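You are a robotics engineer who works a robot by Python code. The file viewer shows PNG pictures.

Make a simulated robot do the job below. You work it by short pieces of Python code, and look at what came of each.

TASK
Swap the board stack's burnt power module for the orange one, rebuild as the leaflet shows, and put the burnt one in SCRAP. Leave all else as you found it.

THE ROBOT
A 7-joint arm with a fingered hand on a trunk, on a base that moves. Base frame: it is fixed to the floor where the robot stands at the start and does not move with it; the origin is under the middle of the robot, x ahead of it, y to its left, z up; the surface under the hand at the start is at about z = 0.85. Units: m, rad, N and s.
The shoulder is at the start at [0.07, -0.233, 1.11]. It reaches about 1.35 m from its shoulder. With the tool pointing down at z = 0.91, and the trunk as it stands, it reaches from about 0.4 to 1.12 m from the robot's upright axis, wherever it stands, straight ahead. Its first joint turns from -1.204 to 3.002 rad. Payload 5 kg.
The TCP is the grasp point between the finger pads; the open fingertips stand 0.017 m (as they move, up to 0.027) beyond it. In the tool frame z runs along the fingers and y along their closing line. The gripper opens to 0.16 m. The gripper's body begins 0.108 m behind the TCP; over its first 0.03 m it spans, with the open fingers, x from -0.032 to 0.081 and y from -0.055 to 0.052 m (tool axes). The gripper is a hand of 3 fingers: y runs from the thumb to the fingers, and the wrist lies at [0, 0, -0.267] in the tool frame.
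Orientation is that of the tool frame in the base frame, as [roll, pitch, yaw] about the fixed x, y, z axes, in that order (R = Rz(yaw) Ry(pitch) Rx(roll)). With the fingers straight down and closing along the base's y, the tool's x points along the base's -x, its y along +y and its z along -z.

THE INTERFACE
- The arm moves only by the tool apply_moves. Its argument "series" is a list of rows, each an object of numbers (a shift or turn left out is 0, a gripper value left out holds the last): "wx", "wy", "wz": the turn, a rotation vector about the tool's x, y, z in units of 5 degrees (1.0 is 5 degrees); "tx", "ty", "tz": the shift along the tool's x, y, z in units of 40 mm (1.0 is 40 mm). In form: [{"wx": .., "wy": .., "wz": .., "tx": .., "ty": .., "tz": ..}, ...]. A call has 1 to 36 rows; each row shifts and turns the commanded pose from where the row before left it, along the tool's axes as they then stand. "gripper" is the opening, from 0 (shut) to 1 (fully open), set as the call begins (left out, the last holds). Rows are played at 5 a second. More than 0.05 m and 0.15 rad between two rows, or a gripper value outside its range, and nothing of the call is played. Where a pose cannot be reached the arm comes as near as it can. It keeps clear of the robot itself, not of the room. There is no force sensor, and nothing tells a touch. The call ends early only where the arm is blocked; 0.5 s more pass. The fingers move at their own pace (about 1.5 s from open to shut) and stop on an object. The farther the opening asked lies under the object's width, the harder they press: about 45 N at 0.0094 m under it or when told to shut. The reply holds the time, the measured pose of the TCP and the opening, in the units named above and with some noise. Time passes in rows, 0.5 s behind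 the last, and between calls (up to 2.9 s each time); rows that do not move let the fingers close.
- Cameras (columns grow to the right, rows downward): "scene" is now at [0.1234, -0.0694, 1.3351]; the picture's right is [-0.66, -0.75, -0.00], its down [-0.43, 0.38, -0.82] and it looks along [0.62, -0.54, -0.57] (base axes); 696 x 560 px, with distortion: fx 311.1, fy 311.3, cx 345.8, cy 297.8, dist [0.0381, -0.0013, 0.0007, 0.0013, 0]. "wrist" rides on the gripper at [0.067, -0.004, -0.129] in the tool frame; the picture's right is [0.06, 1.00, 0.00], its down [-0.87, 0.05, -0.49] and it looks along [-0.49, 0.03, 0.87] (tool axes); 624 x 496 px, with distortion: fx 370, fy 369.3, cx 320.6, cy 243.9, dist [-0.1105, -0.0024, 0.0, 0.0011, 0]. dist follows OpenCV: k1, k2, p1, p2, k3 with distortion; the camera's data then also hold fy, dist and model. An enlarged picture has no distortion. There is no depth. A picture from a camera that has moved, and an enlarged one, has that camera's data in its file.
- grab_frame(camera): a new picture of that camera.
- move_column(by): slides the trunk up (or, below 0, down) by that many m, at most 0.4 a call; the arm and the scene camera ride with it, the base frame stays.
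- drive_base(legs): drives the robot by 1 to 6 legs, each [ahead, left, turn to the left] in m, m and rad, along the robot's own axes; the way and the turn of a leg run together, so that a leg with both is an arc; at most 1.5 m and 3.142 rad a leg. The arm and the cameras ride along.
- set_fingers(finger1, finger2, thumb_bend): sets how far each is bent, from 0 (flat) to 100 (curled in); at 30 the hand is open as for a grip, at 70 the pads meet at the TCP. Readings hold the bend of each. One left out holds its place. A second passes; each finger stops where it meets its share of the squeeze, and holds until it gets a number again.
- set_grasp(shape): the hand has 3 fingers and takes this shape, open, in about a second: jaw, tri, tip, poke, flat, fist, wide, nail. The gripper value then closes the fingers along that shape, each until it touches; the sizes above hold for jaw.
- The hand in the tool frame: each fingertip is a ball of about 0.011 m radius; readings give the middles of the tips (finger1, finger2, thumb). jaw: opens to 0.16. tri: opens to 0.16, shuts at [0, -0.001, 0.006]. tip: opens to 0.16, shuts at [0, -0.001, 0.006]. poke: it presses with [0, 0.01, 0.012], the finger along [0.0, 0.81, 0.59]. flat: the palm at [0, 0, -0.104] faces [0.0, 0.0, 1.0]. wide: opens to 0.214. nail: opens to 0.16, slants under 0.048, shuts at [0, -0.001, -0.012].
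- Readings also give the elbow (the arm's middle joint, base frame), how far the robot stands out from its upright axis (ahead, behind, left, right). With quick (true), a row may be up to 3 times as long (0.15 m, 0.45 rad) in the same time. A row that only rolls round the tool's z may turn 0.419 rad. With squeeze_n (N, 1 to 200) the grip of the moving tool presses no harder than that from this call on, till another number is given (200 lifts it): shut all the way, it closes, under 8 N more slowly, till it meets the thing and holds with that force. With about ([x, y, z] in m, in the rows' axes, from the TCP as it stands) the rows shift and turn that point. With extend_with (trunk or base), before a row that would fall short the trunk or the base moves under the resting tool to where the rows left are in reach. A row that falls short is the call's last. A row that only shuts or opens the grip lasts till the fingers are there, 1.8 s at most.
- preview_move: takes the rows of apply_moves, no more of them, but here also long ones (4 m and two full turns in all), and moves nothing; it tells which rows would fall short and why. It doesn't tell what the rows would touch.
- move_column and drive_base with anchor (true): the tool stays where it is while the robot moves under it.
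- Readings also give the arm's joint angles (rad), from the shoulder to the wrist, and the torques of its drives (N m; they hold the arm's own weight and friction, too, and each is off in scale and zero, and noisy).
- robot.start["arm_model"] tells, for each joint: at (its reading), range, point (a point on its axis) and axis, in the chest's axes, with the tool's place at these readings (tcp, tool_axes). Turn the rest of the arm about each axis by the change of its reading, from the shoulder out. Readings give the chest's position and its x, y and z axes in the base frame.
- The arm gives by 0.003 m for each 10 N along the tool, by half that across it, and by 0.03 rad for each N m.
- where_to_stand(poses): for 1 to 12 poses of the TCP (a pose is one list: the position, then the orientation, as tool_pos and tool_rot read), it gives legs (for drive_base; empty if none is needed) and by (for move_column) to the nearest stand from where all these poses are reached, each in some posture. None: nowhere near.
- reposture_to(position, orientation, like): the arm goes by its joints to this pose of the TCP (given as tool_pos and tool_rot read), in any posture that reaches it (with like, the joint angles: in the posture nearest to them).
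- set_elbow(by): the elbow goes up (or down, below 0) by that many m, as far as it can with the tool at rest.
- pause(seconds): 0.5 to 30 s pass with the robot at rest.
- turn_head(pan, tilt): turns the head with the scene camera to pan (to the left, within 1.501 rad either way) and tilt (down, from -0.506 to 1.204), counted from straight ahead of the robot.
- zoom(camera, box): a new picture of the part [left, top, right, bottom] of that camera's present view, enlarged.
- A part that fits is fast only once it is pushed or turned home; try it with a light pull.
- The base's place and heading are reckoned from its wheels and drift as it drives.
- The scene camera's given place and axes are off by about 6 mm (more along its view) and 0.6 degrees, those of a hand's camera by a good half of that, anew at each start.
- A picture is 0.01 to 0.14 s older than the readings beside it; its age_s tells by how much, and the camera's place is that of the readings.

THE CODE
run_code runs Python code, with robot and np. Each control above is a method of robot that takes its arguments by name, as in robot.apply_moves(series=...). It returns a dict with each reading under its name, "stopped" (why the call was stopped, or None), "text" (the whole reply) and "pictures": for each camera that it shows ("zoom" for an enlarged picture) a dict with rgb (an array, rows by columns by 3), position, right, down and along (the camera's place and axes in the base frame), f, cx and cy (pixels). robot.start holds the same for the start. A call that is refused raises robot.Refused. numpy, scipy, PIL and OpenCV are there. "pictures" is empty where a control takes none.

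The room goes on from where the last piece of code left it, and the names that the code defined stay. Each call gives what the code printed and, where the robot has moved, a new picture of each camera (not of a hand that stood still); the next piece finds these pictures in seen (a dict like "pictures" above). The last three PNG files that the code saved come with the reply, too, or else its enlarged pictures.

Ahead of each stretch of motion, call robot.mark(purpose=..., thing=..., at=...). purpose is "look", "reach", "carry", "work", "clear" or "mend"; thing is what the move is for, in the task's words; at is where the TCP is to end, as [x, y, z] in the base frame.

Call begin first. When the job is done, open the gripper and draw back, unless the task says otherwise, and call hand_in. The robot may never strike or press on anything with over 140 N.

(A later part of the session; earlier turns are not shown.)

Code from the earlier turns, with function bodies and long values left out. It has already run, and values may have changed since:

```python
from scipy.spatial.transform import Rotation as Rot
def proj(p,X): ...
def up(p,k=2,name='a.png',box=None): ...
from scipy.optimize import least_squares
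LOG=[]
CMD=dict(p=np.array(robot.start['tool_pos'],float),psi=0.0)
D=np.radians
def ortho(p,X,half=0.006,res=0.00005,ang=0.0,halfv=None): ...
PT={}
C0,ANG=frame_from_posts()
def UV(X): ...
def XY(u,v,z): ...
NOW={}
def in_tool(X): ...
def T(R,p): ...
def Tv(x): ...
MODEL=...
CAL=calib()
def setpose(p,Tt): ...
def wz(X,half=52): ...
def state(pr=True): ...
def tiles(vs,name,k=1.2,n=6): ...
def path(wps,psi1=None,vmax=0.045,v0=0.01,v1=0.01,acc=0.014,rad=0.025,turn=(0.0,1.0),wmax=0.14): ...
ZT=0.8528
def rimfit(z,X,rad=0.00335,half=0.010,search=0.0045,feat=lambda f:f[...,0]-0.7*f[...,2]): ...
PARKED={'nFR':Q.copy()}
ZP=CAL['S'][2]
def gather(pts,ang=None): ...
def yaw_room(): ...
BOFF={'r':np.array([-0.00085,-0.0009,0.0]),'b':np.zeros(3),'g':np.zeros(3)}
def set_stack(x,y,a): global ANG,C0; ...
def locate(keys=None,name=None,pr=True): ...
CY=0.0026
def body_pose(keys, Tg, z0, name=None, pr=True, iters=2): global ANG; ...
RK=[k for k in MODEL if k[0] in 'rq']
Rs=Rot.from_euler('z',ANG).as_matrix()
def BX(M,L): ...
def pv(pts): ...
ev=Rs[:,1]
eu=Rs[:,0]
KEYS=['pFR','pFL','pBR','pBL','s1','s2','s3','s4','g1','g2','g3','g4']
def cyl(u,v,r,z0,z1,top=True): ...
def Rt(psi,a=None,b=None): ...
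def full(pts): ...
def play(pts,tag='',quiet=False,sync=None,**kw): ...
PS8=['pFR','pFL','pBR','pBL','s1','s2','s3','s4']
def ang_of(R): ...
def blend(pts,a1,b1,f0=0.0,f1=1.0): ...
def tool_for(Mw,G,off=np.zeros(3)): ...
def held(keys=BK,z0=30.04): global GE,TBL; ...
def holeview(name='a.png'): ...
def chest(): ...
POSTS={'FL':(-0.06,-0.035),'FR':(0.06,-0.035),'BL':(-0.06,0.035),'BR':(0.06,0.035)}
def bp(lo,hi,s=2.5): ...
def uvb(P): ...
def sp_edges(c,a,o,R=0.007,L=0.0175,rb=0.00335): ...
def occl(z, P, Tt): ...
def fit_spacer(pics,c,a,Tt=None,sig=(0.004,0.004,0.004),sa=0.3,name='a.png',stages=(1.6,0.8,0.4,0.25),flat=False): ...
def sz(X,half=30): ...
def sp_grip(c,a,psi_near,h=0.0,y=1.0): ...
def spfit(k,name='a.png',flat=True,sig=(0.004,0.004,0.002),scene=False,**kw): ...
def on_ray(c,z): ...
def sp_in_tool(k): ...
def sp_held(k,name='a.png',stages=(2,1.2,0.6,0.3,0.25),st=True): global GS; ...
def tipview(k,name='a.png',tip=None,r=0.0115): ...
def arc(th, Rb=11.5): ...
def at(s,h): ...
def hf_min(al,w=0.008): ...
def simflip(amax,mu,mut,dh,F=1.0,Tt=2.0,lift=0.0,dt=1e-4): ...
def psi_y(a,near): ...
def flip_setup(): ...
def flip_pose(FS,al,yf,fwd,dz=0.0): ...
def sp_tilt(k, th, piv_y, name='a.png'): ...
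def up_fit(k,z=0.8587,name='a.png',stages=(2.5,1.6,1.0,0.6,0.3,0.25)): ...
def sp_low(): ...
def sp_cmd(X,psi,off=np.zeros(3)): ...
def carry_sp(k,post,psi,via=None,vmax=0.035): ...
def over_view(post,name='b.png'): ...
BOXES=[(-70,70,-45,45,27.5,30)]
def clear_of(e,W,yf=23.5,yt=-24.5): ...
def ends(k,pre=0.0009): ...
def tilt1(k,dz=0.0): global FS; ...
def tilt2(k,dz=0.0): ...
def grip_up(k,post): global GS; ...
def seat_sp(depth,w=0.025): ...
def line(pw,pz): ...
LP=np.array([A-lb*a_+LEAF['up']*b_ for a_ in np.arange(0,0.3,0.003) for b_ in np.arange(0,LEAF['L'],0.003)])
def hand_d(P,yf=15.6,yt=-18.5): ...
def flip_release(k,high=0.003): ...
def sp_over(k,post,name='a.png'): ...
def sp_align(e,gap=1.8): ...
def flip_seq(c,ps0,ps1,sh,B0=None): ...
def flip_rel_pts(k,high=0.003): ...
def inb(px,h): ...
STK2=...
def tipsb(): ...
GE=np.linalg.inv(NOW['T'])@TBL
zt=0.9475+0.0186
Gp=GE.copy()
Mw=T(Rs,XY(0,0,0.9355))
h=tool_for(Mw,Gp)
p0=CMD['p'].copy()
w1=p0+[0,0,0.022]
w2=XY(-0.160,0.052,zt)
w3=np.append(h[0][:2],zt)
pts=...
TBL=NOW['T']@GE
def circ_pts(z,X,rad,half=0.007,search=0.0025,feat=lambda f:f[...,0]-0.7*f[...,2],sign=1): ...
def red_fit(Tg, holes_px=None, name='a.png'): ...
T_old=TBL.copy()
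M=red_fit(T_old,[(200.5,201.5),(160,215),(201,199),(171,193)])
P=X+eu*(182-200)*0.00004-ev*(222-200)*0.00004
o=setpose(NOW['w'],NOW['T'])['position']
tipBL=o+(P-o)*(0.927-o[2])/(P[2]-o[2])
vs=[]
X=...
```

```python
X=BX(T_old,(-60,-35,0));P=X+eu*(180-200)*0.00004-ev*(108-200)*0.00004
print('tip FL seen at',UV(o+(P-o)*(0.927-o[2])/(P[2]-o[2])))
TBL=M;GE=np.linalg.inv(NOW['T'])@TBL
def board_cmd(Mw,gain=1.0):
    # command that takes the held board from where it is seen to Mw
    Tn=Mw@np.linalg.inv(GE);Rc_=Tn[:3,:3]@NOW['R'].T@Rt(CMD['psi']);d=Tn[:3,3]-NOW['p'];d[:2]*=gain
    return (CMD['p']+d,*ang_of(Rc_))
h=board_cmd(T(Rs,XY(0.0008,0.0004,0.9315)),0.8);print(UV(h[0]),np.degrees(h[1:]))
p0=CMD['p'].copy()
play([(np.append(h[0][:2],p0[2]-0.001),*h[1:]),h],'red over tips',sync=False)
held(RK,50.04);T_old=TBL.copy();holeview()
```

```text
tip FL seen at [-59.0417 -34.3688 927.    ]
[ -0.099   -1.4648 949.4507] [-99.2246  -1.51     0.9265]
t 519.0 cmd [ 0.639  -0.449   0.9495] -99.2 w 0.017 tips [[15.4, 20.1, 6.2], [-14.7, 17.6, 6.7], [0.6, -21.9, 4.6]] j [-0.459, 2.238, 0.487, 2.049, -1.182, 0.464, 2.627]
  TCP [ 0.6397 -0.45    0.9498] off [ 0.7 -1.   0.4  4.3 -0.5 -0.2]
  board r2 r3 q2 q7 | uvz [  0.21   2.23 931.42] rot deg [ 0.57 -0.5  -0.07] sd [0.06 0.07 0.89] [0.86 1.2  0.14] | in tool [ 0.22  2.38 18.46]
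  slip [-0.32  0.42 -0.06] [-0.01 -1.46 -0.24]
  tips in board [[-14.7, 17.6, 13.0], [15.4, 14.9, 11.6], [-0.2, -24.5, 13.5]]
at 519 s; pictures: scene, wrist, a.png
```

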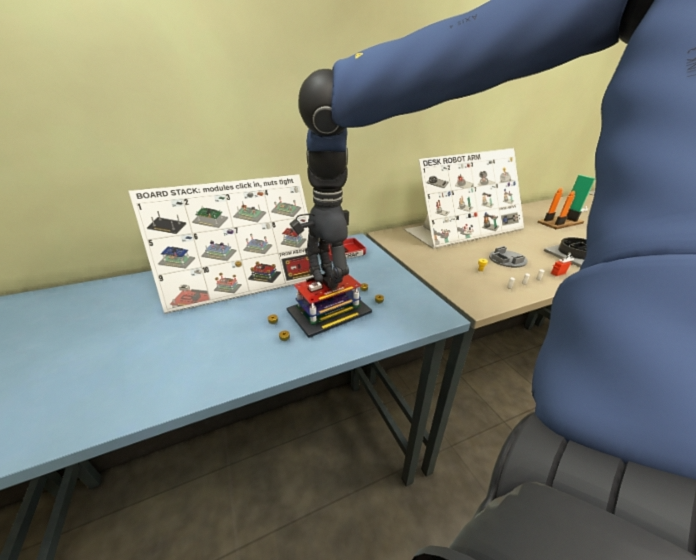

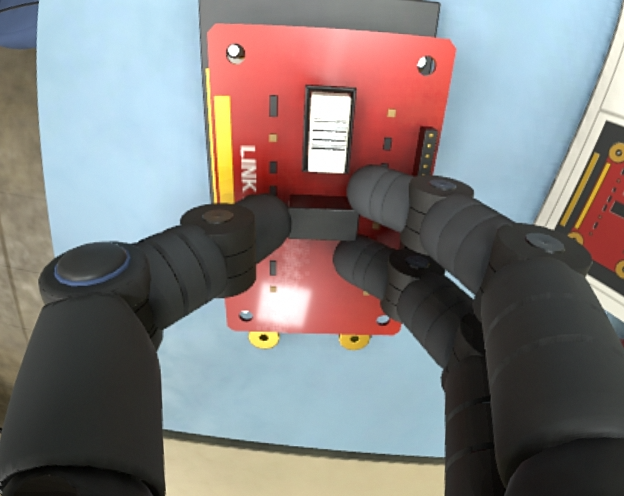

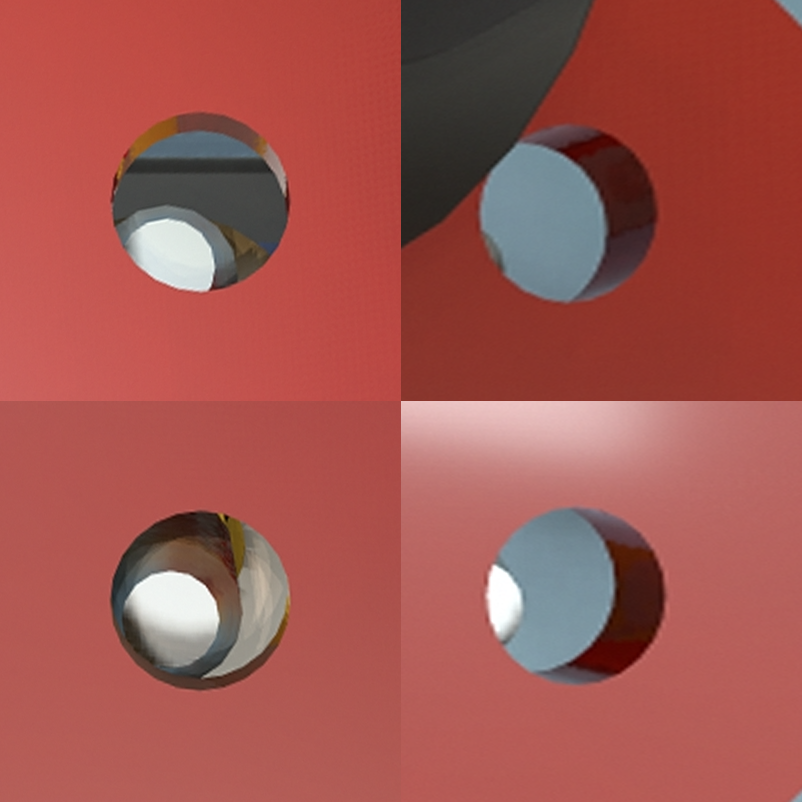

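```python
M=red_fit(T_old,[(201,202),(167.5,213.5),(201,199),(174.5,195)])
o=setpose(NOW['w'],NOW['T'])['position']
def tip_at(uv,px):
    X=BX(T_old,(*uv,0));P=X+eu*(px[0]-200)*0.00004-ev*(px[1]-200)*0.00004;return UV(o+(P-o)*(0.927-o[2])/(P[2]-o[2]))
for uv,px in [((-60,35),(168,264)),((-60,-35),(171,218)),((60,-35),(75,203))]:
    t=tip_at(uv,px);hh=UV(BX(M,(*uv,-2.5)));print(uv,t.round(2),hh.round(2),'hole-tip',(hh-t).round(2))
```

```text
{'r2': np.float64(0.03), 'r3': np.float64(0.04), 'q2': np.float64(0.07), 'q7': np.float64(0.05), 'h0': np.float64(0.02), 'h1': np.float64(0.02), 'h2': np.float64(0.06), 'h3': np.float64(0.02)}
  red [  0.24   2.22 930.67] [ 0.26  0.14 -0.11] in tool [ 0.17  2.35 19.21]
(-60, 35) [-60.99  35.94 927.  ] [-59.7   37.34 928.48] hole-tip [1.29 1.4  1.48]
(-60, -35) [-60.96 -34.07 927.  ] [-59.83 -32.66 928.16] hole-tip [1.13 1.42 1.16]
(60, -35) [ 58.89 -33.82 927.  ] [ 60.17 -32.88 927.87] hole-tip [1.28 0.94 0.87]
at 519 s; pictures: 6131_zoom.png, 6132_zoom.png, 6133_zoom.png
```

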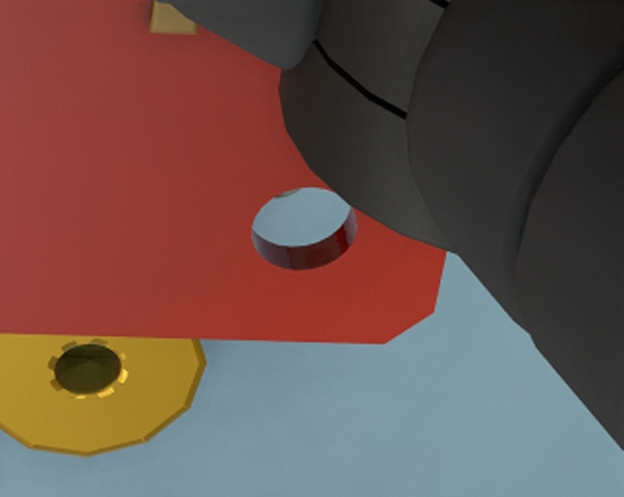

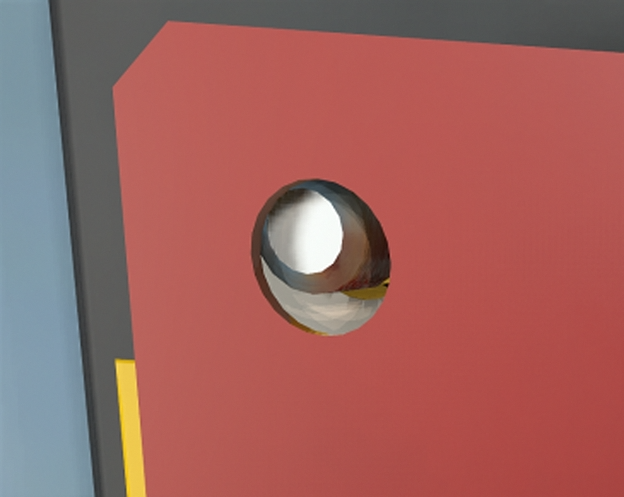

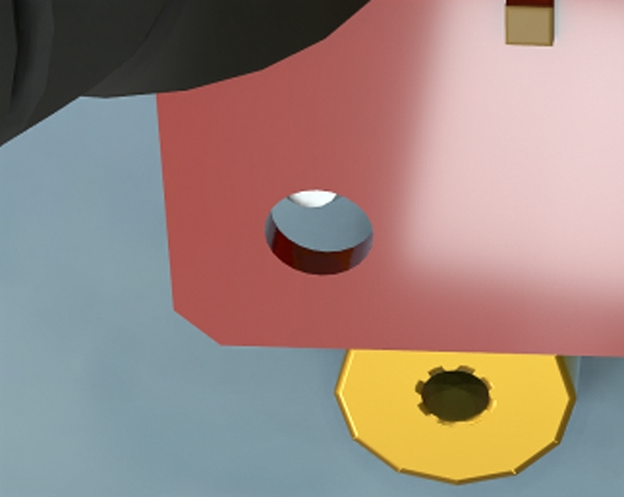

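```python
TBL=M;GE=np.linalg.inv(NOW['T'])@TBL
p0=CMD['p'].copy();q=p0-eu*0.00115-ev*0.0011;ps=CMD['psi']+D(0.12)
play([(q,ps),(q-[0,0,0.0015],ps),(q-[0,0,0.0065],ps)],'red onto tips',sync=False)
held(RK,50.04);T_old=TBL.copy();holeview();up(sz(XY(0,0,0.92),50),1.6,'b.png')
```

```text
t 520.0 cmd [ 0.6381 -0.4477  0.943 ] -99.1 w 0.0169 tips [[15.4, 20.1, 6.2], [-14.7, 17.6, 6.7], [0.6, -21.9, 4.6]] j [-0.468, 2.234, 0.485, 2.056, -1.175, 0.454, 2.634]
  TCP [ 0.6375 -0.4494  0.9432] off [-0.6 -1.7  0.3  4.7  0.2 -3. ]
  board r2 r3 q2 q7 | uvz [ -0.03  -0.04 924.85] rot deg [ 0.59 -0.53 -0.06] sd [0.06 0.07 0.9 ] [0.87 1.22 0.14] | in tool [ 0.2   2.38 18.46]
  slip [-0.34  0.42 -0.06] [-0.07 -1.51 -0.3 ]
  tips in board [[-14.7, 17.7, 13.0], [15.4, 14.9, 11.5], [-0.2, -24.5, 13.5]]
at 520 s; pictures: scene, wrist, a.png, b.png
```

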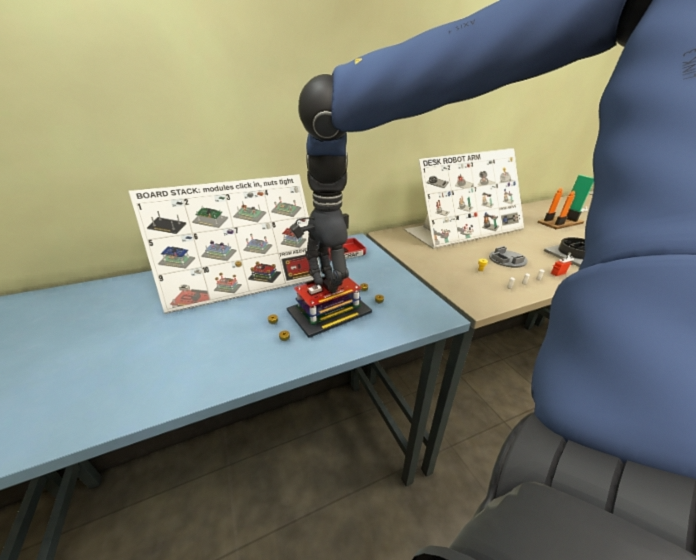

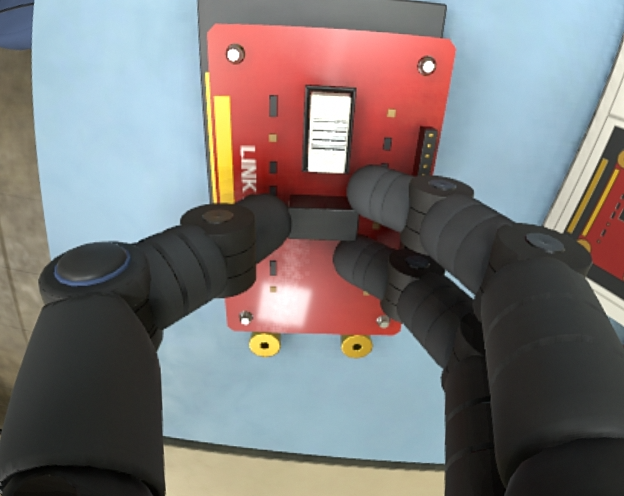

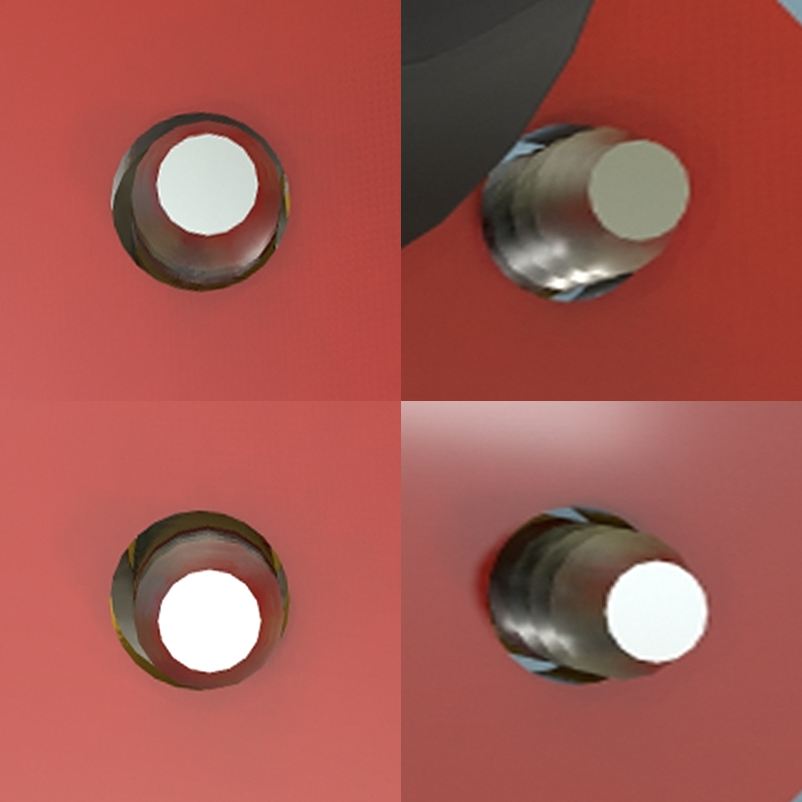

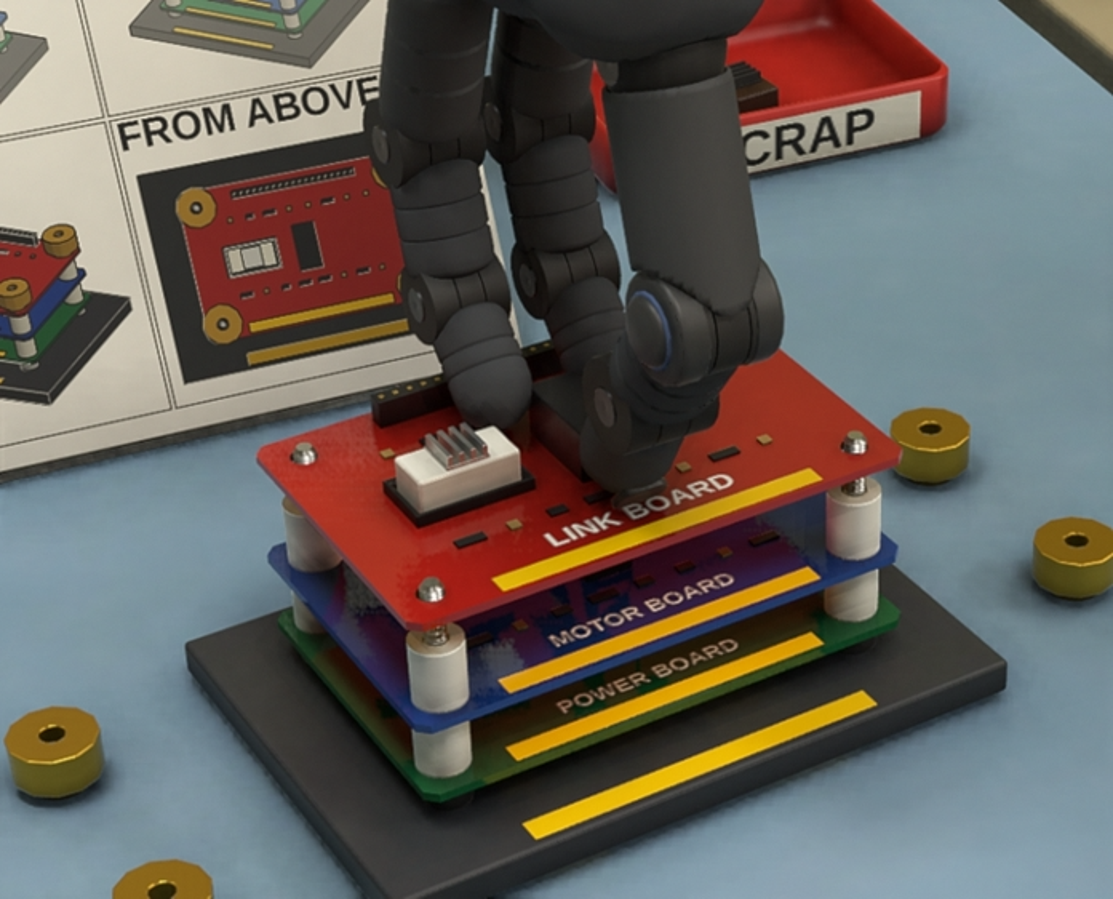

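```python
q=CMD['p'].copy()
play([(q-[0,0,d],CMD['psi']) for d in (0.004,0.009,0.0115)],'red down',sync=False,quiet=True)
q=CMD['p'].copy()
robot.mark(purpose='clear',thing='red board',at=[float(x) for x in q+[0,0,0.025]])
play([(q+ev*0.0005,CMD['psi']),(q+ev*0.001+[0,0,0.0005],CMD['psi']),(q+ev*0.001+[0,0,0.002],CMD['psi'])],'red: let go',sync=False,gripper=0.030/0.16,squeeze_n=30)
state();locate(PS8,'c.png');TBL=body_pose(RK,T(Rs,XY(0,0,0.9132)),50.04);tipsb()
up(wz(BX(TBL,(0,0,10)),80),1.6,'a.png');up(sz(XY(0,0,0.91),50),1.6,'b.png')
```

```text
t 522.7 cmd [ 0.6391 -0.4478  0.9335] -99.1 w 0.031 tips [[15.3, 27.2, 6.0], [-15.3, 26.5, 6.0], [-0.5, -26.9, 5.3]] j [-0.482, 2.232, 0.483, 2.059, -1.162, 0.438, 2.641]
  TCP [ 0.6384 -0.4488  0.9327] off [-0.7 -1.  -0.8  4.1 -0.2 -1.9]
  feats pFR pFL pBL s2 (1 dropped) max 0.03 shift [ 0.2312  0.2605  0.3293 -0.4878 -0.3788 -1.028 ] {'r': [-0.6, -0.8, 0.2], 'b': [-0.1, 0.8, -0.3], 'g': [0.1, -0.2, 2.7]}
  TCP [ 0.6387 -0.4485  0.933 ] off [-0.4 -0.7 -0.5  3.6 -0.6 -2.9]
  board r2 r3 r4 q1 q2 q3 q5 q7 | uvz [ -0.48  -0.27 913.15] rot deg [ 0.17 -0.06  0.06] sd [0.05 0.03 0.12] [0.19 0.14 0.05] | in tool [-0.38  1.09 19.88]
  tips in board [[-15.1, 25.9, 14.8], [15.5, 24.9, 14.2], [0.1, -28.3, 13.9]]
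at 523 s; pictures: scene, wrist, c.png, a.png, b.png
```

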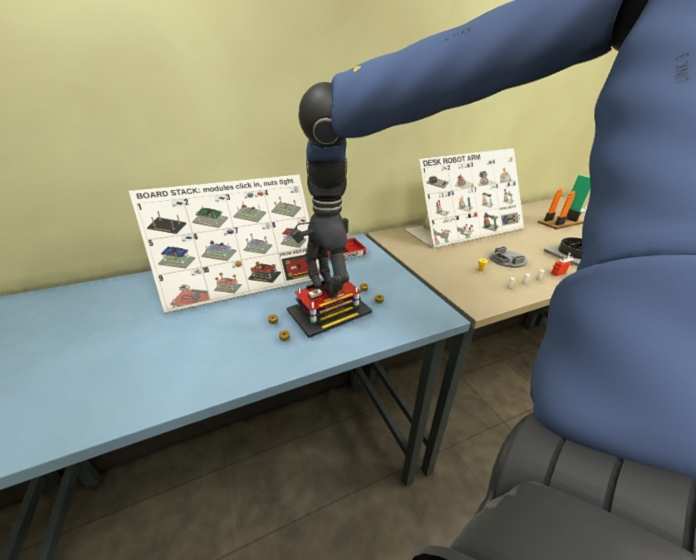

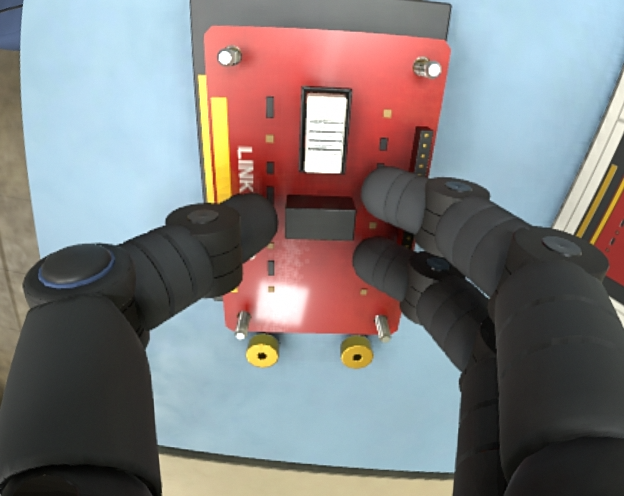

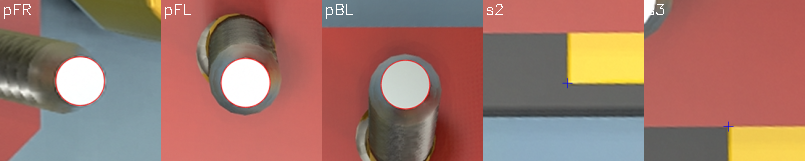

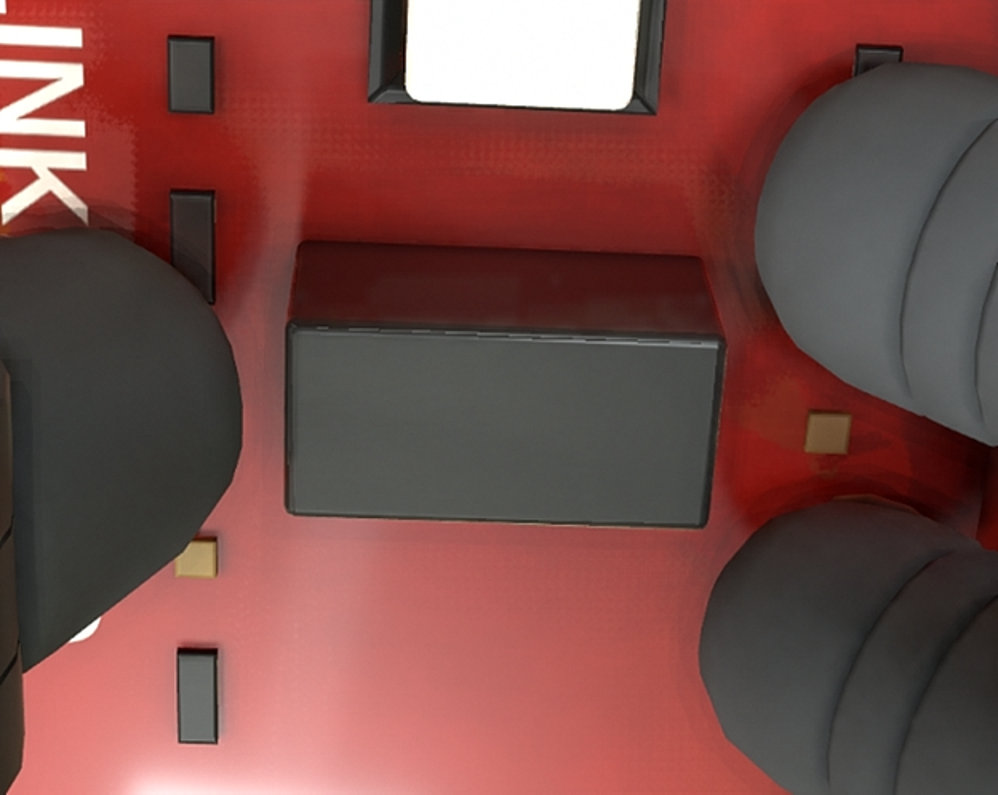

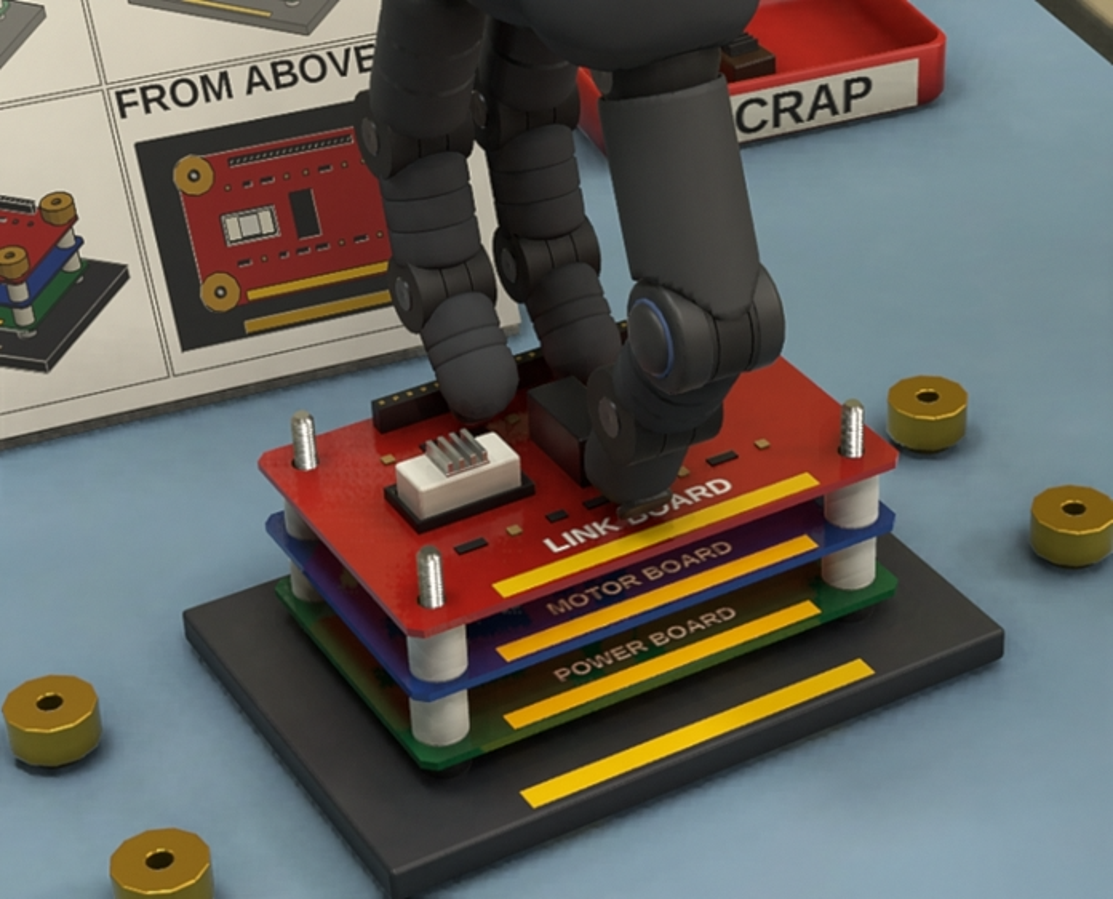

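```python
for i in range(0,93):
    l=LOG[i];r=l['r'];c=l['cmd']
    try: print(i,l['tag'],'|',UV(c['p'] if isinstance(c,dict) else c[0]).round(1),np.degrees(c['psi'] if isinstance(c,dict) else c[1]).round(0),'z %.1f'%(r['tool_pos'][2]*1000),(np.array(r['fingertips'])[:,1:]*1000).round(0).tolist(),'t',round(r.get('time',0),0))
    except Exception as ex: print(i,l['tag'],ex)
print(list(r.keys()))
```

```text
[-20.0, 4.0]] t 0
7 turn1 | [ 60.2 -34.9 932. ] 210.0 z 933.2 [[12.0, 7.0], [11.0, 7.0], [-20.0, 4.0]] t 0
8 back1 | [ 60.2 -34.9 932. ] 60.0 z 934.1 [[27.0, 6.0], [27.0, 6.0], [-28.0, 4.0]] t 0
9 back2 | [ 60.2 -34.9 932. ] -112.0 z 933.6 [[27.0, 6.0], [27.0, 6.0], [-28.0, 4.0]] t 0
10 turn2 | [ 60.2 -34.9 935.2] 212.0 z 935.6 [[13.0, 6.0], [14.0, 6.0], [-20.0, 4.0]] t 0
11 back | [ 60.2 -34.9 932.2] -116.0 z 932.8 [[26.0, 6.0], [26.0, 6.0], [-28.0, 5.0]] t 0
12 turn3a | [ 60.2 -34.9 934.6] 0.0 z 935.4 [[12.0, 6.0], [12.0, 6.0], [-21.0, 5.0]] t 0
13 turn3b | [ 60.2 -34.9 935.6] 210.0 z 934.4 [[12.0, 7.0], [12.0, 6.0], [-20.0, 5.0]] t 0
14 back | [ 60.2 -34.9 933.4] -116.0 z 934.1 [[27.0, 6.0], [27.0, 7.0], [-29.0, 6.0]] t 0
15 turn4a | [ 60.2 -34.9 935.8] 40.0 z 937.8 [[11.0, 6.0], [13.0, 6.0], [-20.0, 5.0]] t 0
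16 park | [135.6 -34.4 873. ] -70.0 z 873.8 [[4.0, 6.0], [4.0, 5.0], [-8.0, 4.0]] t 0
17 tonut | [ 272.2 -108.2  913.5] -17.0 z 915.9 [[34.0, 6.0], [34.0, 6.0], [-35.0, 5.0]] t 0
18  | [ 272.2 -108.2  913.5] -17.0 z 914.0 [[89.0, 7.0], [89.0, 7.0], [-91.0, 5.0]] t 0
19 tonut2 | [ 272.2 -108.2  891.5] -17.0 z 892.1 [[64.0, 6.0], [65.0, 8.0], [-71.0, 5.0]] t 0
20 down | [ 274.7 -107.6  869.8] -17.0 z 870.3 [[28.0, 6.0], [28.0, 7.0], [-30.0, 6.0]] t 0
21 set | [ 274.9 -106.3  868.8] -17.0 z 868.9 [[28.0, 6.0], [28.0, 7.0], [-30.0, 6.0]] t 0
22 close | [ 274.9 -106.3  868.8] -17.0 z 869.1 [[16.0, 5.0], [17.0, 6.0], [-20.0, 5.0]] t 0
23 carry | [233.1 -84.7 874.8] -35.0 z 877.1 [[16.0, 5.0], [17.0, 6.0], [-20.0, 5.0]] t 0
24 carry | [135.6 -34.4 874.8] -80.0 z 878.5 [[16.0, 5.0], [17.0, 6.0], [-20.0, 5.0]] t 0
25 setdown | [135.6 -34.4 869. ] -80.0 z 871.6 [[16.0, 5.0], [17.0, 6.0], [-20.0, 5.0]] t 0
26 open | [135.6 -34.4 865.5] -80.0 z 869.4 [[26.0, 5.0], [26.0, 6.0], [-27.0, 5.0]] t 0
27 toBR | [ 60.6  35.6 948.5] -112.0 z 954.1 [[26.0, 5.0], [26.0, 6.0], [-27.0, 5.0]] t 0
28 hover | [ 59.4  32.7 944. ] -122.0 z 947.1 [[14.0, 6.0], [13.0, 6.0], [-14.0, 4.0]] t 0
29 br1 | [ 63.1  33.7 937. ] -52.0 z 944.1 [[12.0, 6.0], [14.0, 6.0], [-16.0, 4.0]] t 0
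30 lift | [ 60.5  35.4 947.7] -58.0 z 949.1 [[16.0, 7.0], [14.0, 6.0], [-16.0, 4.0]] t 0
31 pBRtop | [ 60.5  35.4 942.1] 212.0 z 945.7 [[5.0, 5.0], [6.0, 5.0], [-7.0, 3.0]] t 0
32 pBRtop | [ 60.6  35.9 942.2] 212.0 z 945.4 [[5.0, 5.0], [6.0, 5.0], [-7.0, 3.0]] t 0
33 pBRtop | [ 60.6  35.9 943.1] 212.0 z 945.6 [[6.0, 6.0], [6.0, 5.0], [-7.0, 3.0]] t 0
34 lift | [ 60.6  35.9 948.7] 212.0 z 950.2 [[6.0, 6.0], [6.0, 5.0], [-7.0, 3.0]] t 0
35 wind | [ 60.6  35.9 948.7] 64.0 z 950.4 [[25.0, 6.0], [27.0, 6.0], [-27.0, 5.0]] t 0
36 pBRtop | [ 60.5  35.8 939.9] 212.0 z 945.9 [[6.0, 6.0], [8.0, 6.0], [-5.0, 3.0]] t 0
37 pBRwind | [ 60.5  35.8 947.6] -122.0 z 951.6 [[6.0, 6.0], [8.0, 6.0], [-7.0, 4.0]] t 0
38 rimopen | [ 59.4  33.2 945.1] -122.0 z 948.6 [[15.0, 7.0], [14.0, 8.0], [-16.0, 6.0]] t 0
39 pBRrim | [ 62.5  38.5 937.1] 45.0 z 941.2 [[13.0, 7.0], [12.0, 6.0], [-14.0, 4.0]] t 0
40 rim2 | [ 58.4  38.1 934.3] 128.0 z 940.6 [[14.0, 6.0], [13.0, 4.0], [-17.0, 5.0]] t 0
41 rim3 | [ 58.2  34.1 934.5] 210.0 z 941.0 [[14.0, 6.0], [11.0, 5.0], [-17.0, 5.0]] t 0
42 pBRwind | [ 59.4  33.2 945.9] -122.0 z 947.2 [[15.0, 6.0], [16.0, 6.0], [-16.0, 5.0]] t 0
43 pBRrim | [ 58.2  34.1 935.1] 210.0 z 937.6 [[15.0, 6.0], [16.0, 7.0], [-16.0, 5.0]] t 0
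44 pBRwind | [ 63.1  37.9 946.8] 30.0 z 950.0 [[15.0, 6.0], [17.0, 6.0], [-16.0, 5.0]] t 0
45 pBRrim | [ 57.9  34.5 935.4] 200.0 z 939.3 [[15.0, 6.0], [17.0, 6.0], [-18.0, 6.0]] t 0
46 deep | [ 58.7  34.5 930.2] 200.0 z 932.1 [[25.0, 6.0], [25.0, 6.0], [-28.0, 5.0]] t 0
47 wind | [ 63.3  36.8 937.8] 10.0 z 942.5 [[25.0, 6.0], [25.0, 6.0], [-28.0, 5.0]] t 0
48 set | [ 64.8  37.2 936. ] 10.0 z 940.1 [[25.0, 6.0], [25.0, 6.0], [-28.0, 5.0]] t 0
49 close | [ 64.8  37.2 936. ] 10.0 z 940.2 [[16.0, 7.0], [15.0, 6.0], [-15.0, 5.0]] t 0
50 hiturn | [ 58.7  34.3 937. ] 200.0 z 944.1 [[13.0, 4.0], [13.0, 5.0], [-9.0, 2.0]] t 0
51 deep | [ 59.4  34.8 930.2] 200.0 z 934.2 [[24.0, 6.0], [25.0, 7.0], [-26.0, 5.0]] t 0
52 set | [ 59.4  34.8 928.6] 200.0 z 932.9 [[24.0, 6.0], [25.0, 7.0], [-26.0, 5.0]] t 0
53 close | [ 59.4  34.8 928.6] 200.0 z 932.9 [[16.0, 6.0], [15.0, 7.0], [-21.0, 4.0]] t 0
54 try | [ 59.4  34.8 933.6] 208.0 z 938.4 [[15.0, 6.0], [14.0, 6.0], [-20.0, 5.0]] t 0
55 park | [135.3  38.2 869.1] 95.0 z 870.1 [[15.0, 6.0], [14.0, 6.0], [-19.0, 4.0]] t 0
56 open | [135.3  38.2 868.1] 95.0 z 869.6 [[24.0, 6.0], [24.0, 6.0], [-25.0, 4.0]] t 0
57 toFL | [-59.5 -34.1 950.7] -118.0 z 954.1 [[24.0, 6.0], [25.0, 6.0], [-25.0, 4.0]] t 0
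58 pFLtop | [-59.5 -34.1 936.1] 218.0 z 944.7 [[5.0, 4.0], [5.0, 5.0], [-8.0, 3.0]] t 0
59 pFLwind | [-59.5 -34.1 946.9] -100.0 z 952.1 [[5.0, 4.0], [5.0, 5.0], [-8.0, 4.0]] t 0
60 pFLtop | [-59.5 -34.1 936.9] 220.0 z 946.0 [[5.0, 4.0], [5.0, 5.0], [-7.0, 3.0]] t 0
61 pFLwind | [-59.5 -34.1 947.7] -100.0 z 951.9 [[5.0, 4.0], [5.0, 5.0], [-8.0, 4.0]] t 0
62 pFLtop | [-59.5 -34.1 937.8] 220.0 z 947.5 [[5.0, 4.0], [5.0, 5.0], [-7.0, 3.0]] t 0
63 lift | [-59.5 -34.1 948.6] 214.0 z 954.4 [[5.0, 4.0], [5.0, 5.0], [-7.0, 4.0]] t 0
64 wind | [-59.7 -33.1 946.6] 90.0 z 951.2 [[23.0, 7.0], [23.0, 6.0], [-25.0, 5.0]] t 0
65 pFLdeep | [-59.9 -32.7 928.3] 90.0 z 932.1 [[23.0, 7.0], [23.0, 6.0], [-25.0, 5.0]] t 0
66 close | [-59.9 -32.7 928.3] 90.0 z 931.7 [[16.0, 6.0], [16.0, 6.0], [-21.0, 4.0]] t 0
67 last | [-62.3 -34.4 933.9] 168.0 z 937.9 [[14.0, 5.0], [14.0, 5.0], [-18.0, 4.0]] t 0
68 wind | [-59.9 -31.9 929. ] 86.0 z 933.7 [[24.0, 7.0], [22.0, 6.0], [-24.0, 4.0]] t 0
69 set | [-59.5 -32.2 927.7] 86.0 z 932.3 [[24.0, 7.0], [22.0, 6.0], [-24.0, 4.0]] t 0
70 close | [-59.5 -32.2 927.7] 86.0 z 932.3 [[16.0, 6.0], [16.0, 6.0], [-19.0, 5.0]] t 0
71 last | [-61.4 -34.7 929.2] 172.0 z 933.5 [[15.0, 6.0], [15.0, 6.0], [-19.0, 5.0]] t 0
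72 park | [-134.1  -31.8  867.5] 81.0 z 871.6 [[16.0, 6.0], [16.0, 6.0], [-19.0, 5.0]] t 0
73 set | [-134.1  -31.8  865.9] 81.0 z 871.9 [[16.0, 6.0], [16.0, 6.0], [-19.0, 5.0]] t 0
74 open | [-134.1  -31.8  865.9] 81.0 z 872.3 [[25.0, 7.0], [26.0, 8.0], [-26.0, 5.0]] t 0
75 toBL | [-59.2  35.7 951.5] 15.0 z 957.2 [[25.0, 7.0], [26.0, 8.0], [-26.0, 5.0]] t 0
76 pBLtop | [-59.1  35.6 933.3] 215.0 z 944.5 [[6.0, 4.0], [5.0, 5.0], [-7.0, 3.0]] t 0
77 pBLwind | [-59.1  35.6 944.3] -100.0 z 949.0 [[6.0, 4.0], [5.0, 6.0], [-8.0, 4.0]] t 0
78 pBLtop | [-59.1  35.6 934.2] 215.0 z 945.3 [[6.0, 4.0], [5.0, 6.0], [-7.0, 3.0]] t 0
79 pBLwind | [-59.1  35.6 945.2] -103.0 z 951.5 [[6.0, 4.0], [5.0, 6.0], [-7.0, 5.0]] t 0
80 pBLtop | [-59.1  35.6 935. ] 217.0 z 946.6 [[6.0, 4.0], [5.0, 4.0], [-7.0, 3.0]] t 0
81 pBLwind | [-59.1  35.6 946. ] -106.0 z 953.3 [[6.0, 4.0], [4.0, 6.0], [-7.0, 4.0]] t 0
82 pBLtop | [-59.1  35.6 935.5] 181.0 z 947.1 [[6.0, 4.0], [5.0, 5.0], [-7.0, 3.0]] t 0
83 lift | [-60.1  35.5 945.5] 181.0 z 952.5 [[6.0, 4.0], [5.0, 5.0], [-7.0, 4.0]] t 0
84 open | [-61.7  35.3 944.5] 179.0 z 951.7 [[24.0, 6.0], [23.0, 7.0], [-26.0, 5.0]] t 0
85 deep | [-62.1  36.1 927.2] 173.0 z 933.1 [[24.0, 6.0], [23.0, 7.0], [-26.0, 5.0]] t 0
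86 set | [-61.9  37.  926.7] 171.0 z 932.5 [[24.0, 6.0], [23.0, 7.0], [-26.0, 5.0]] t 0
87 close | [-61.9  37.  926.7] 171.0 z 932.7 [[14.0, 6.0], [13.0, 7.0], [-20.0, 4.0]] t 0
88 last | [-61.7  35.9 929. ] 195.0 z 934.1 [[14.0, 6.0], [14.0, 7.0], [-18.0, 5.0]] t 0
89 last | [-61.4  35.4 930. ] 207.0 z 935.9 [[14.0, 6.0], [14.0, 7.0], [-19.0, 4.0]] t 0
90 park | [-134.   39.  866.] 81.0 z 874.4 [[14.0, 6.0], [14.0, 7.0], [-20.0, 5.0]] t 0
91 set | [-134.    39.   863.4] 81.0 z 870.1 [[14.0, 6.0], [14.0, 7.0], [-20.0, 5.0]] t 0
92 open | [-134.    39.   863.4] 81.0 z 870.6 [[24.0, 8.0], [25.0, 7.0], [-27.0, 5.0]] t 0
['stopped', 'text', 't', 'tool_pos', 'tool_rot', 'grip_width', 'shape', 'bend', 'fingertips', 'joint angles', 'joint torques', 'elbow', "joints allow a turn about the tool's z of", 'trunk travel left (down, up)', 'robot x, y, heading', 'stands out', 'chest position', 'chest axes', 'head pan, tilt']
at 523 s; pictures: none, as the robot has not moved
```

```python
BOFF['r']=np.array([-0.00048,-0.00027,np.radians(0.06)]);set_stack(C0[0],C0[1],ANG)
BOXES[:]=[(-70,70,-45,45,47.5,50)]
print(KEYS,[ (k,UV(PT[k]).round(1)) for k in ('r1','pFR')],ZP,ZT,CY)
state();locate(PS8+RK)
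NUT={}
vs=[]
for n in ('nFR','nBR'):
    X=np.append(PARKED[n][:2],0.8655);z=wz(X,40);P,r_,vis=rimfit(z,X,half=0.014,search=0.006);NUT[n]=P;print(n,UV(P).round(1),r_);vs.append(vis)
tiles(vs,'a.png',1.0,2)
print(yaw_room())
```

```text
['pFR', 'pFL', 'pBR', 'pBL', 's1', 's2', 's3', 's4', 'g1', 'g2', 'g3', 'g4'] [('r1', array([ 44.6, -43.7, 912.8])), ('pFR', array([ 60., -35., 927.]))] 0.8627575951910832 0.8528 0.0026
  TCP [ 0.6384 -0.4488  0.9327] off [-0.7 -1.  -0.8  4.1 -0.2 -1.9]
  feats pFR pFL pBL s2 r2 r3 r4 q1 q2 q3 q5 q7 (0 dropped) max 0.22 shift [ 0.2281  0.2425  0.1291 -0.3085  0.1789 -1.0848] {'r': [-0.4, -0.3, 0.3], 'b': [-0.1, 0.8, -0.3], 'g': [0.1, -0.2, 2.7]}
  TCP [ 0.6387 -0.4486  0.9328] off [-0.4 -0.7 -0.7  3.8  0.  -3. ]
nFR [135.8 -33.  865.5] 3.371748149302092
nBR [135.   36.1 865.5] 3.364745188426565
(np.float64(-119.10080549629421), np.float64(230.9191115491257))
at 523 s; pictures: a.png
```

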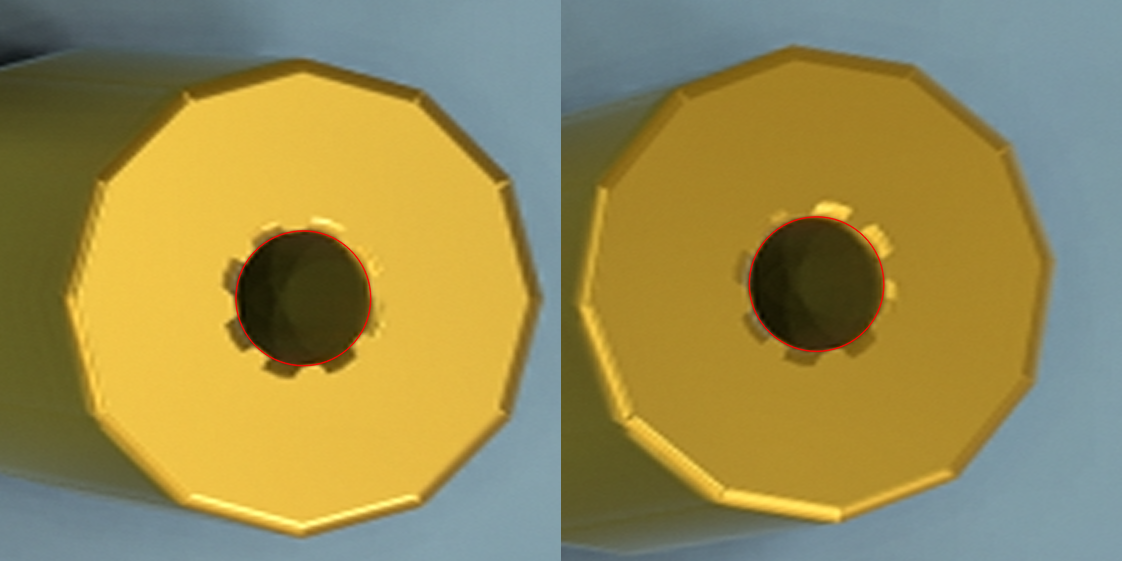

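```python
REDTOP=uvb(np.vstack([bp((-70,-45,910.7),(70,45,913.2),2.5),bp((-38,36.5,913),(38,40.5,921.2),1.5),bp((-7,-14,913),(7,14,928.2),2),bp((-50,-9.5,913),(-18,9.5,916.2),2),bp((-47.5,-7,916),(-20.5,7,924.2),2),bp((-41,-5,924),(-27,5,927.5),2)]))
STK3=np.vstack([STK2,REDTOP])
def nutcloud(X): 
    u=UV(X);return uvb(cyl(u[0],u[1],11.9,u[2]-15,u[2]))
NUT['nFL']=XY(-0.1335,-0.0356,0.8655);NUT['nBL']=XY(-0.1322,0.0369,0.8655)
def nut_pose(X,psi,zt=2.3,y=2.6,a=0.0,b=0.0,x=0.0):
    return (X-Rt(psi,a,b)@np.array([x,y,zt])/1000,psi,a,b)
for n in NUT:
    ob=np.vstack([STK3,LP]+[nutcloud(NUT[m]) for m in NUT if m!=n])
    print(n,[(p,float(min(clear_of(nut_pose(NUT[n]+[0,0,dz],D(p)),ob,26,-27)[0] for dz in (0,0.015,0.03)))) for p in range(-120,221,20)])
PARTS=REDTOP[REDTOP[:,2]>0.9135]
for k in POSTS:
    X=XY(*POSTS[k],0.9304)
    print(k,' '.join('%d:%.0f/%.0f'%(p,clear_of(nut_pose(X,D(p)),PARTS,16,-20)[0],clear_of(nut_pose(X,D(p)),PARTS,21,-23.5)[0]) for p in range(-120,231,10)))
```

```text
nFR [(-120, 3.3), (-100, 7.1), (-80, 3.1), (-60, 3.3), (-40, -2.3), (-20, -4.3), (0, -4.0), (20, -2.9), (40, 3.0), (60, 8.0), (80, 8.2), (100, 11.7), (120, 13.1), (140, 4.3), (160, -2.4), (180, -2.8), (200, 4.9), (220, 9.3)]
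nBR [(-120, 13.2), (-100, 8.2), (-80, 10.7), (-60, 3.0), (-40, -1.3), (-20, -5.1), (0, -4.9), (20, -3.8), (40, 2.7), (60, 3.3), (80, 7.1), (100, 3.1), (120, 7.0), (140, 4.6), (160, -3.2), (180, -3.7), (200, 2.3), (220, 11.0)]
nFL [(-120, 5.2), (-100, 5.4), (-80, 5.1), (-60, 5.5), (-40, 3.5), (-20, -4.6), (0, -5.1), (20, 0.8), (40, 5.0), (60, 4.9), (80, 4.7), (100, 4.7), (120, 2.6), (140, -2.8), (160, -6.5), (180, -6.3), (200, -5.2), (220, 2.0)]
nBL [(-120, 5.1), (-100, 4.8), (-80, 4.7), (-60, 4.6), (-40, 0.8), (-20, -5.9), (0, -6.4), (20, 1.3), (40, 4.6), (60, 4.8), (80, 5.0), (100, 5.3), (120, 1.6), (140, -5.8), (160, -7.7), (180, -7.6), (200, -5.0), (220, 1.0)]
FL -120:3/1 -110:0/-2 -100:-1/-3 -90:-1/-4 -80:-1/-3 -70:0/-1 -60:2/3 -50:4/7 -40:8/10 -30:10/14 -20:14/18 -10:17/16 0:13/13 10:10/8 20:5/4 30:1/-0 40:-1/-2 50:-2/-5 60:-3/-5 70:-1/-3 80:2/1 90:6/6 100:10/10 110:13/14 120:16/18 130:15/18 140:12/14 150:8/10 160:6/6 170:3/3 180:1/0 190:-1/-2 200:-1/-4 210:-0/-3 220:1/-1 230:4/3
FR -120:29/28 -110:29/26 -100:28/26 -90:22/21 -80:16/15 -70:12/10 -60:10/8 -50:12/8 -40:14/10 -30:16/13 -20:14/10 -10:11/8 0:10/8 10:12/12 20:18/18 30:24/24 40:28/28 50:31/32 60:34/35 70:37/36 80:35/33 90:33/31 100:30/29 110:24/23 120:20/19 130:17/16 140:15/13 150:14/12 160:16/13 170:17/16 180:21/20 190:26/26 200:33/33 210:38/38 220:39/39 230:33/33
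BL -120:-4/-2 -110:-2/1 -100:1/2 -90:-0/-2 -80:-2/-5 -70:-2/-5 -60:-1/-3 -50:0/-1 -40:4/2 -30:0/1 -20:-2/-2 -10:-4/-4 0:-5/-5 10:-4/-4 20:-3/-2 30:0/1 40:2/4 50:-0/-0 60:-1/-3 70:-1/-4 80:-1/-3 90:-0/-2 100:1/-0 110:-2/1 120:-4/-2 130:-5/-4 140:-4/-5 150:-3/-5 160:-1/-3 170:2/1 180:5/4 190:2/0 200:-1/-2 210:-3/-5 220:-4/-5 230:-5/-4
BR -120:8/13 -110:5/9 -100:2/6 -90:-1/2 -80:-4/-1 -70:-4/-4 -60:-5/-5 -50:-4/-5 -40:-1/-3 -30:0/-0 -20:5/3 -10:3/1 0:-1/-2 10:-2/-4 20:-4/-5 30:-5/-5 40:-4/-3 50:-3/0 60:0/4 70:3/7 80:6/11 90:10/14 100:11/13 110:8/9 120:4/6 130:1/2 140:-2/-1 150:-4/-4 160:-5/-5 170:-5/-5 180:-3/-3 190:-0/0 200:3/4 210:6/8 220:9/11 230:11/15
at 523 s; pictures: none, as the robot has not moved
```

```python
def nut_way(n,psi,zhov=0.8905,first=None):
    g=nut_pose(NUT[n],D(psi),a=D(-0.5));p0=CMD['p'].copy();top=0.957
    w=([np.append(p0[:2],top)] if p0[2]<top-0.004 else [])+([] if first is None else first)+[np.append(g[0][:2],top-0.003),np.append(g[0][:2],zhov)]
    return g,w
def check(pts,ob,yf=26,yt=-27):
    c=[float(clear_of(e,ob,yf,yt)[0]) for e in full(pts)];print(len(pts),'rows; clearance',c,pv(pts[:36]))
g,w=nut_way('nFR',80)
pts=blend(path(w,D(80),vmax=0.03,v0=0.004,v1=0.005,acc=0.008,rad=[0.010,0.03],turn=(0.07,0.80),wmax=0.138),g[2],0,0.05,0.6)
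check(pts,np.vstack([STK3]+[nutcloud(NUT[m]) for m in NUT]))
print([UV(e[0]).round(0).tolist()+[round(np.degrees(e[1]))] for e in pts])
```

```text
27 rows; clearance [4.1, 11.4, 13.8, 11.7, 10.3, 10.1, 9.9, 9.7, 9.8, 14.6, 20.6, 21.6, 15.7, 11.3, 9.6, 11.3, 11.9, 13.6, 15.6, 21.4, 28.3, 32.4, 37.5, 41.1, 35.3, 21.2, 14.4] every row is in reach
[[-1.0, -2.0, 941.0, -99], [-1.0, -2.0, 952.0, -95], [4.0, -3.0, 956.0, -87], [11.0, -4.0, 957.0, -79], [17.0, -5.0, 957.0, -72], [24.0, -7.0, 956.0, -64], [31.0, -8.0, 956.0, -56], [37.0, -10.0, 956.0, -48], [44.0, -11.0, 956.0, -40], [51.0, -12.0, 956.0, -32], [57.0, -14.0, 956.0, -24], [64.0, -15.0, 956.0, -17], [71.0, -17.0, 955.0, -9], [77.0, -18.0, 955.0, -1], [84.0, -19.0, 955.0, 7], [90.0, -21.0, 955.0, 15], [97.0, -22.0, 955.0, 23], [104.0, -24.0, 955.0, 31], [110.0, -25.0, 954.0, 38], [117.0, -26.0, 953.0, 46], [123.0, -28.0, 951.0, 54], [128.0, -29.0, 947.0, 62], [132.0, -30.0, 941.0, 70], [135.0, -30.0, 935.0, 78], [136.0, -30.0, 916.0, 80], [136.0, -30.0, 899.0, 80], [136.0, -30.0, 890.0, 80]]
at 523 s; pictures: scene, wrist
```

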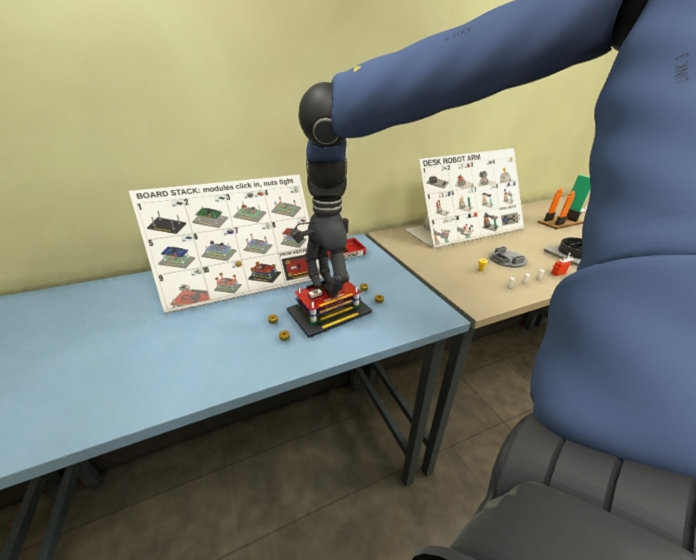

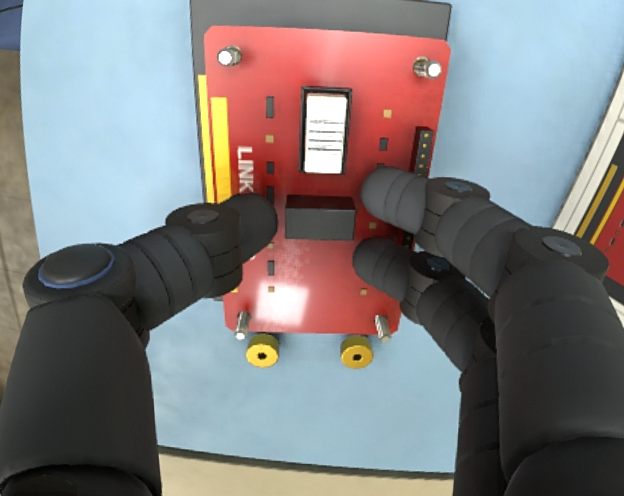

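```python
robot.mark(purpose='reach',thing='nut',at=[float(x) for x in g[0]])
play(pts,'to nut FR',sync=False)
KR=PS8+RK
def nut_seen(n,z=0.8655,name='a.png'):
    state();X=np.append(NUT[n][:2],z);P,r_,vis=rimfit(wz(X,52),X,half=0.014,search=0.006);NUT[n]=P
    print('  nut',UV(P).round(2),'r %.2f'%r_,'in tool',in_tool(P).round(2));tiles([vis],name,1.0,1)
nut_seen('nFR')
```

```text
t 528.6 cmd [ 0.5898 -0.579   0.8905] 80.0 w 0.0304 tips [[15.3, 27.2, 6.0], [-15.3, 26.5, 6.0], [-0.5, -26.9, 5.3]] j [-0.286, 2.276, 0.014, 2.025, -0.969, 0.461, -0.686]
  TCP [ 0.5906 -0.5798  0.89  ] off [ 0.8 -0.8 -0.5  0.5  6.5 -5.3]
  nut [136.01 -33.26 865.5 ] r 3.38 in tool [-0.46  3.42 24.54]
at 529 s; pictures: scene, wrist, a.png
```

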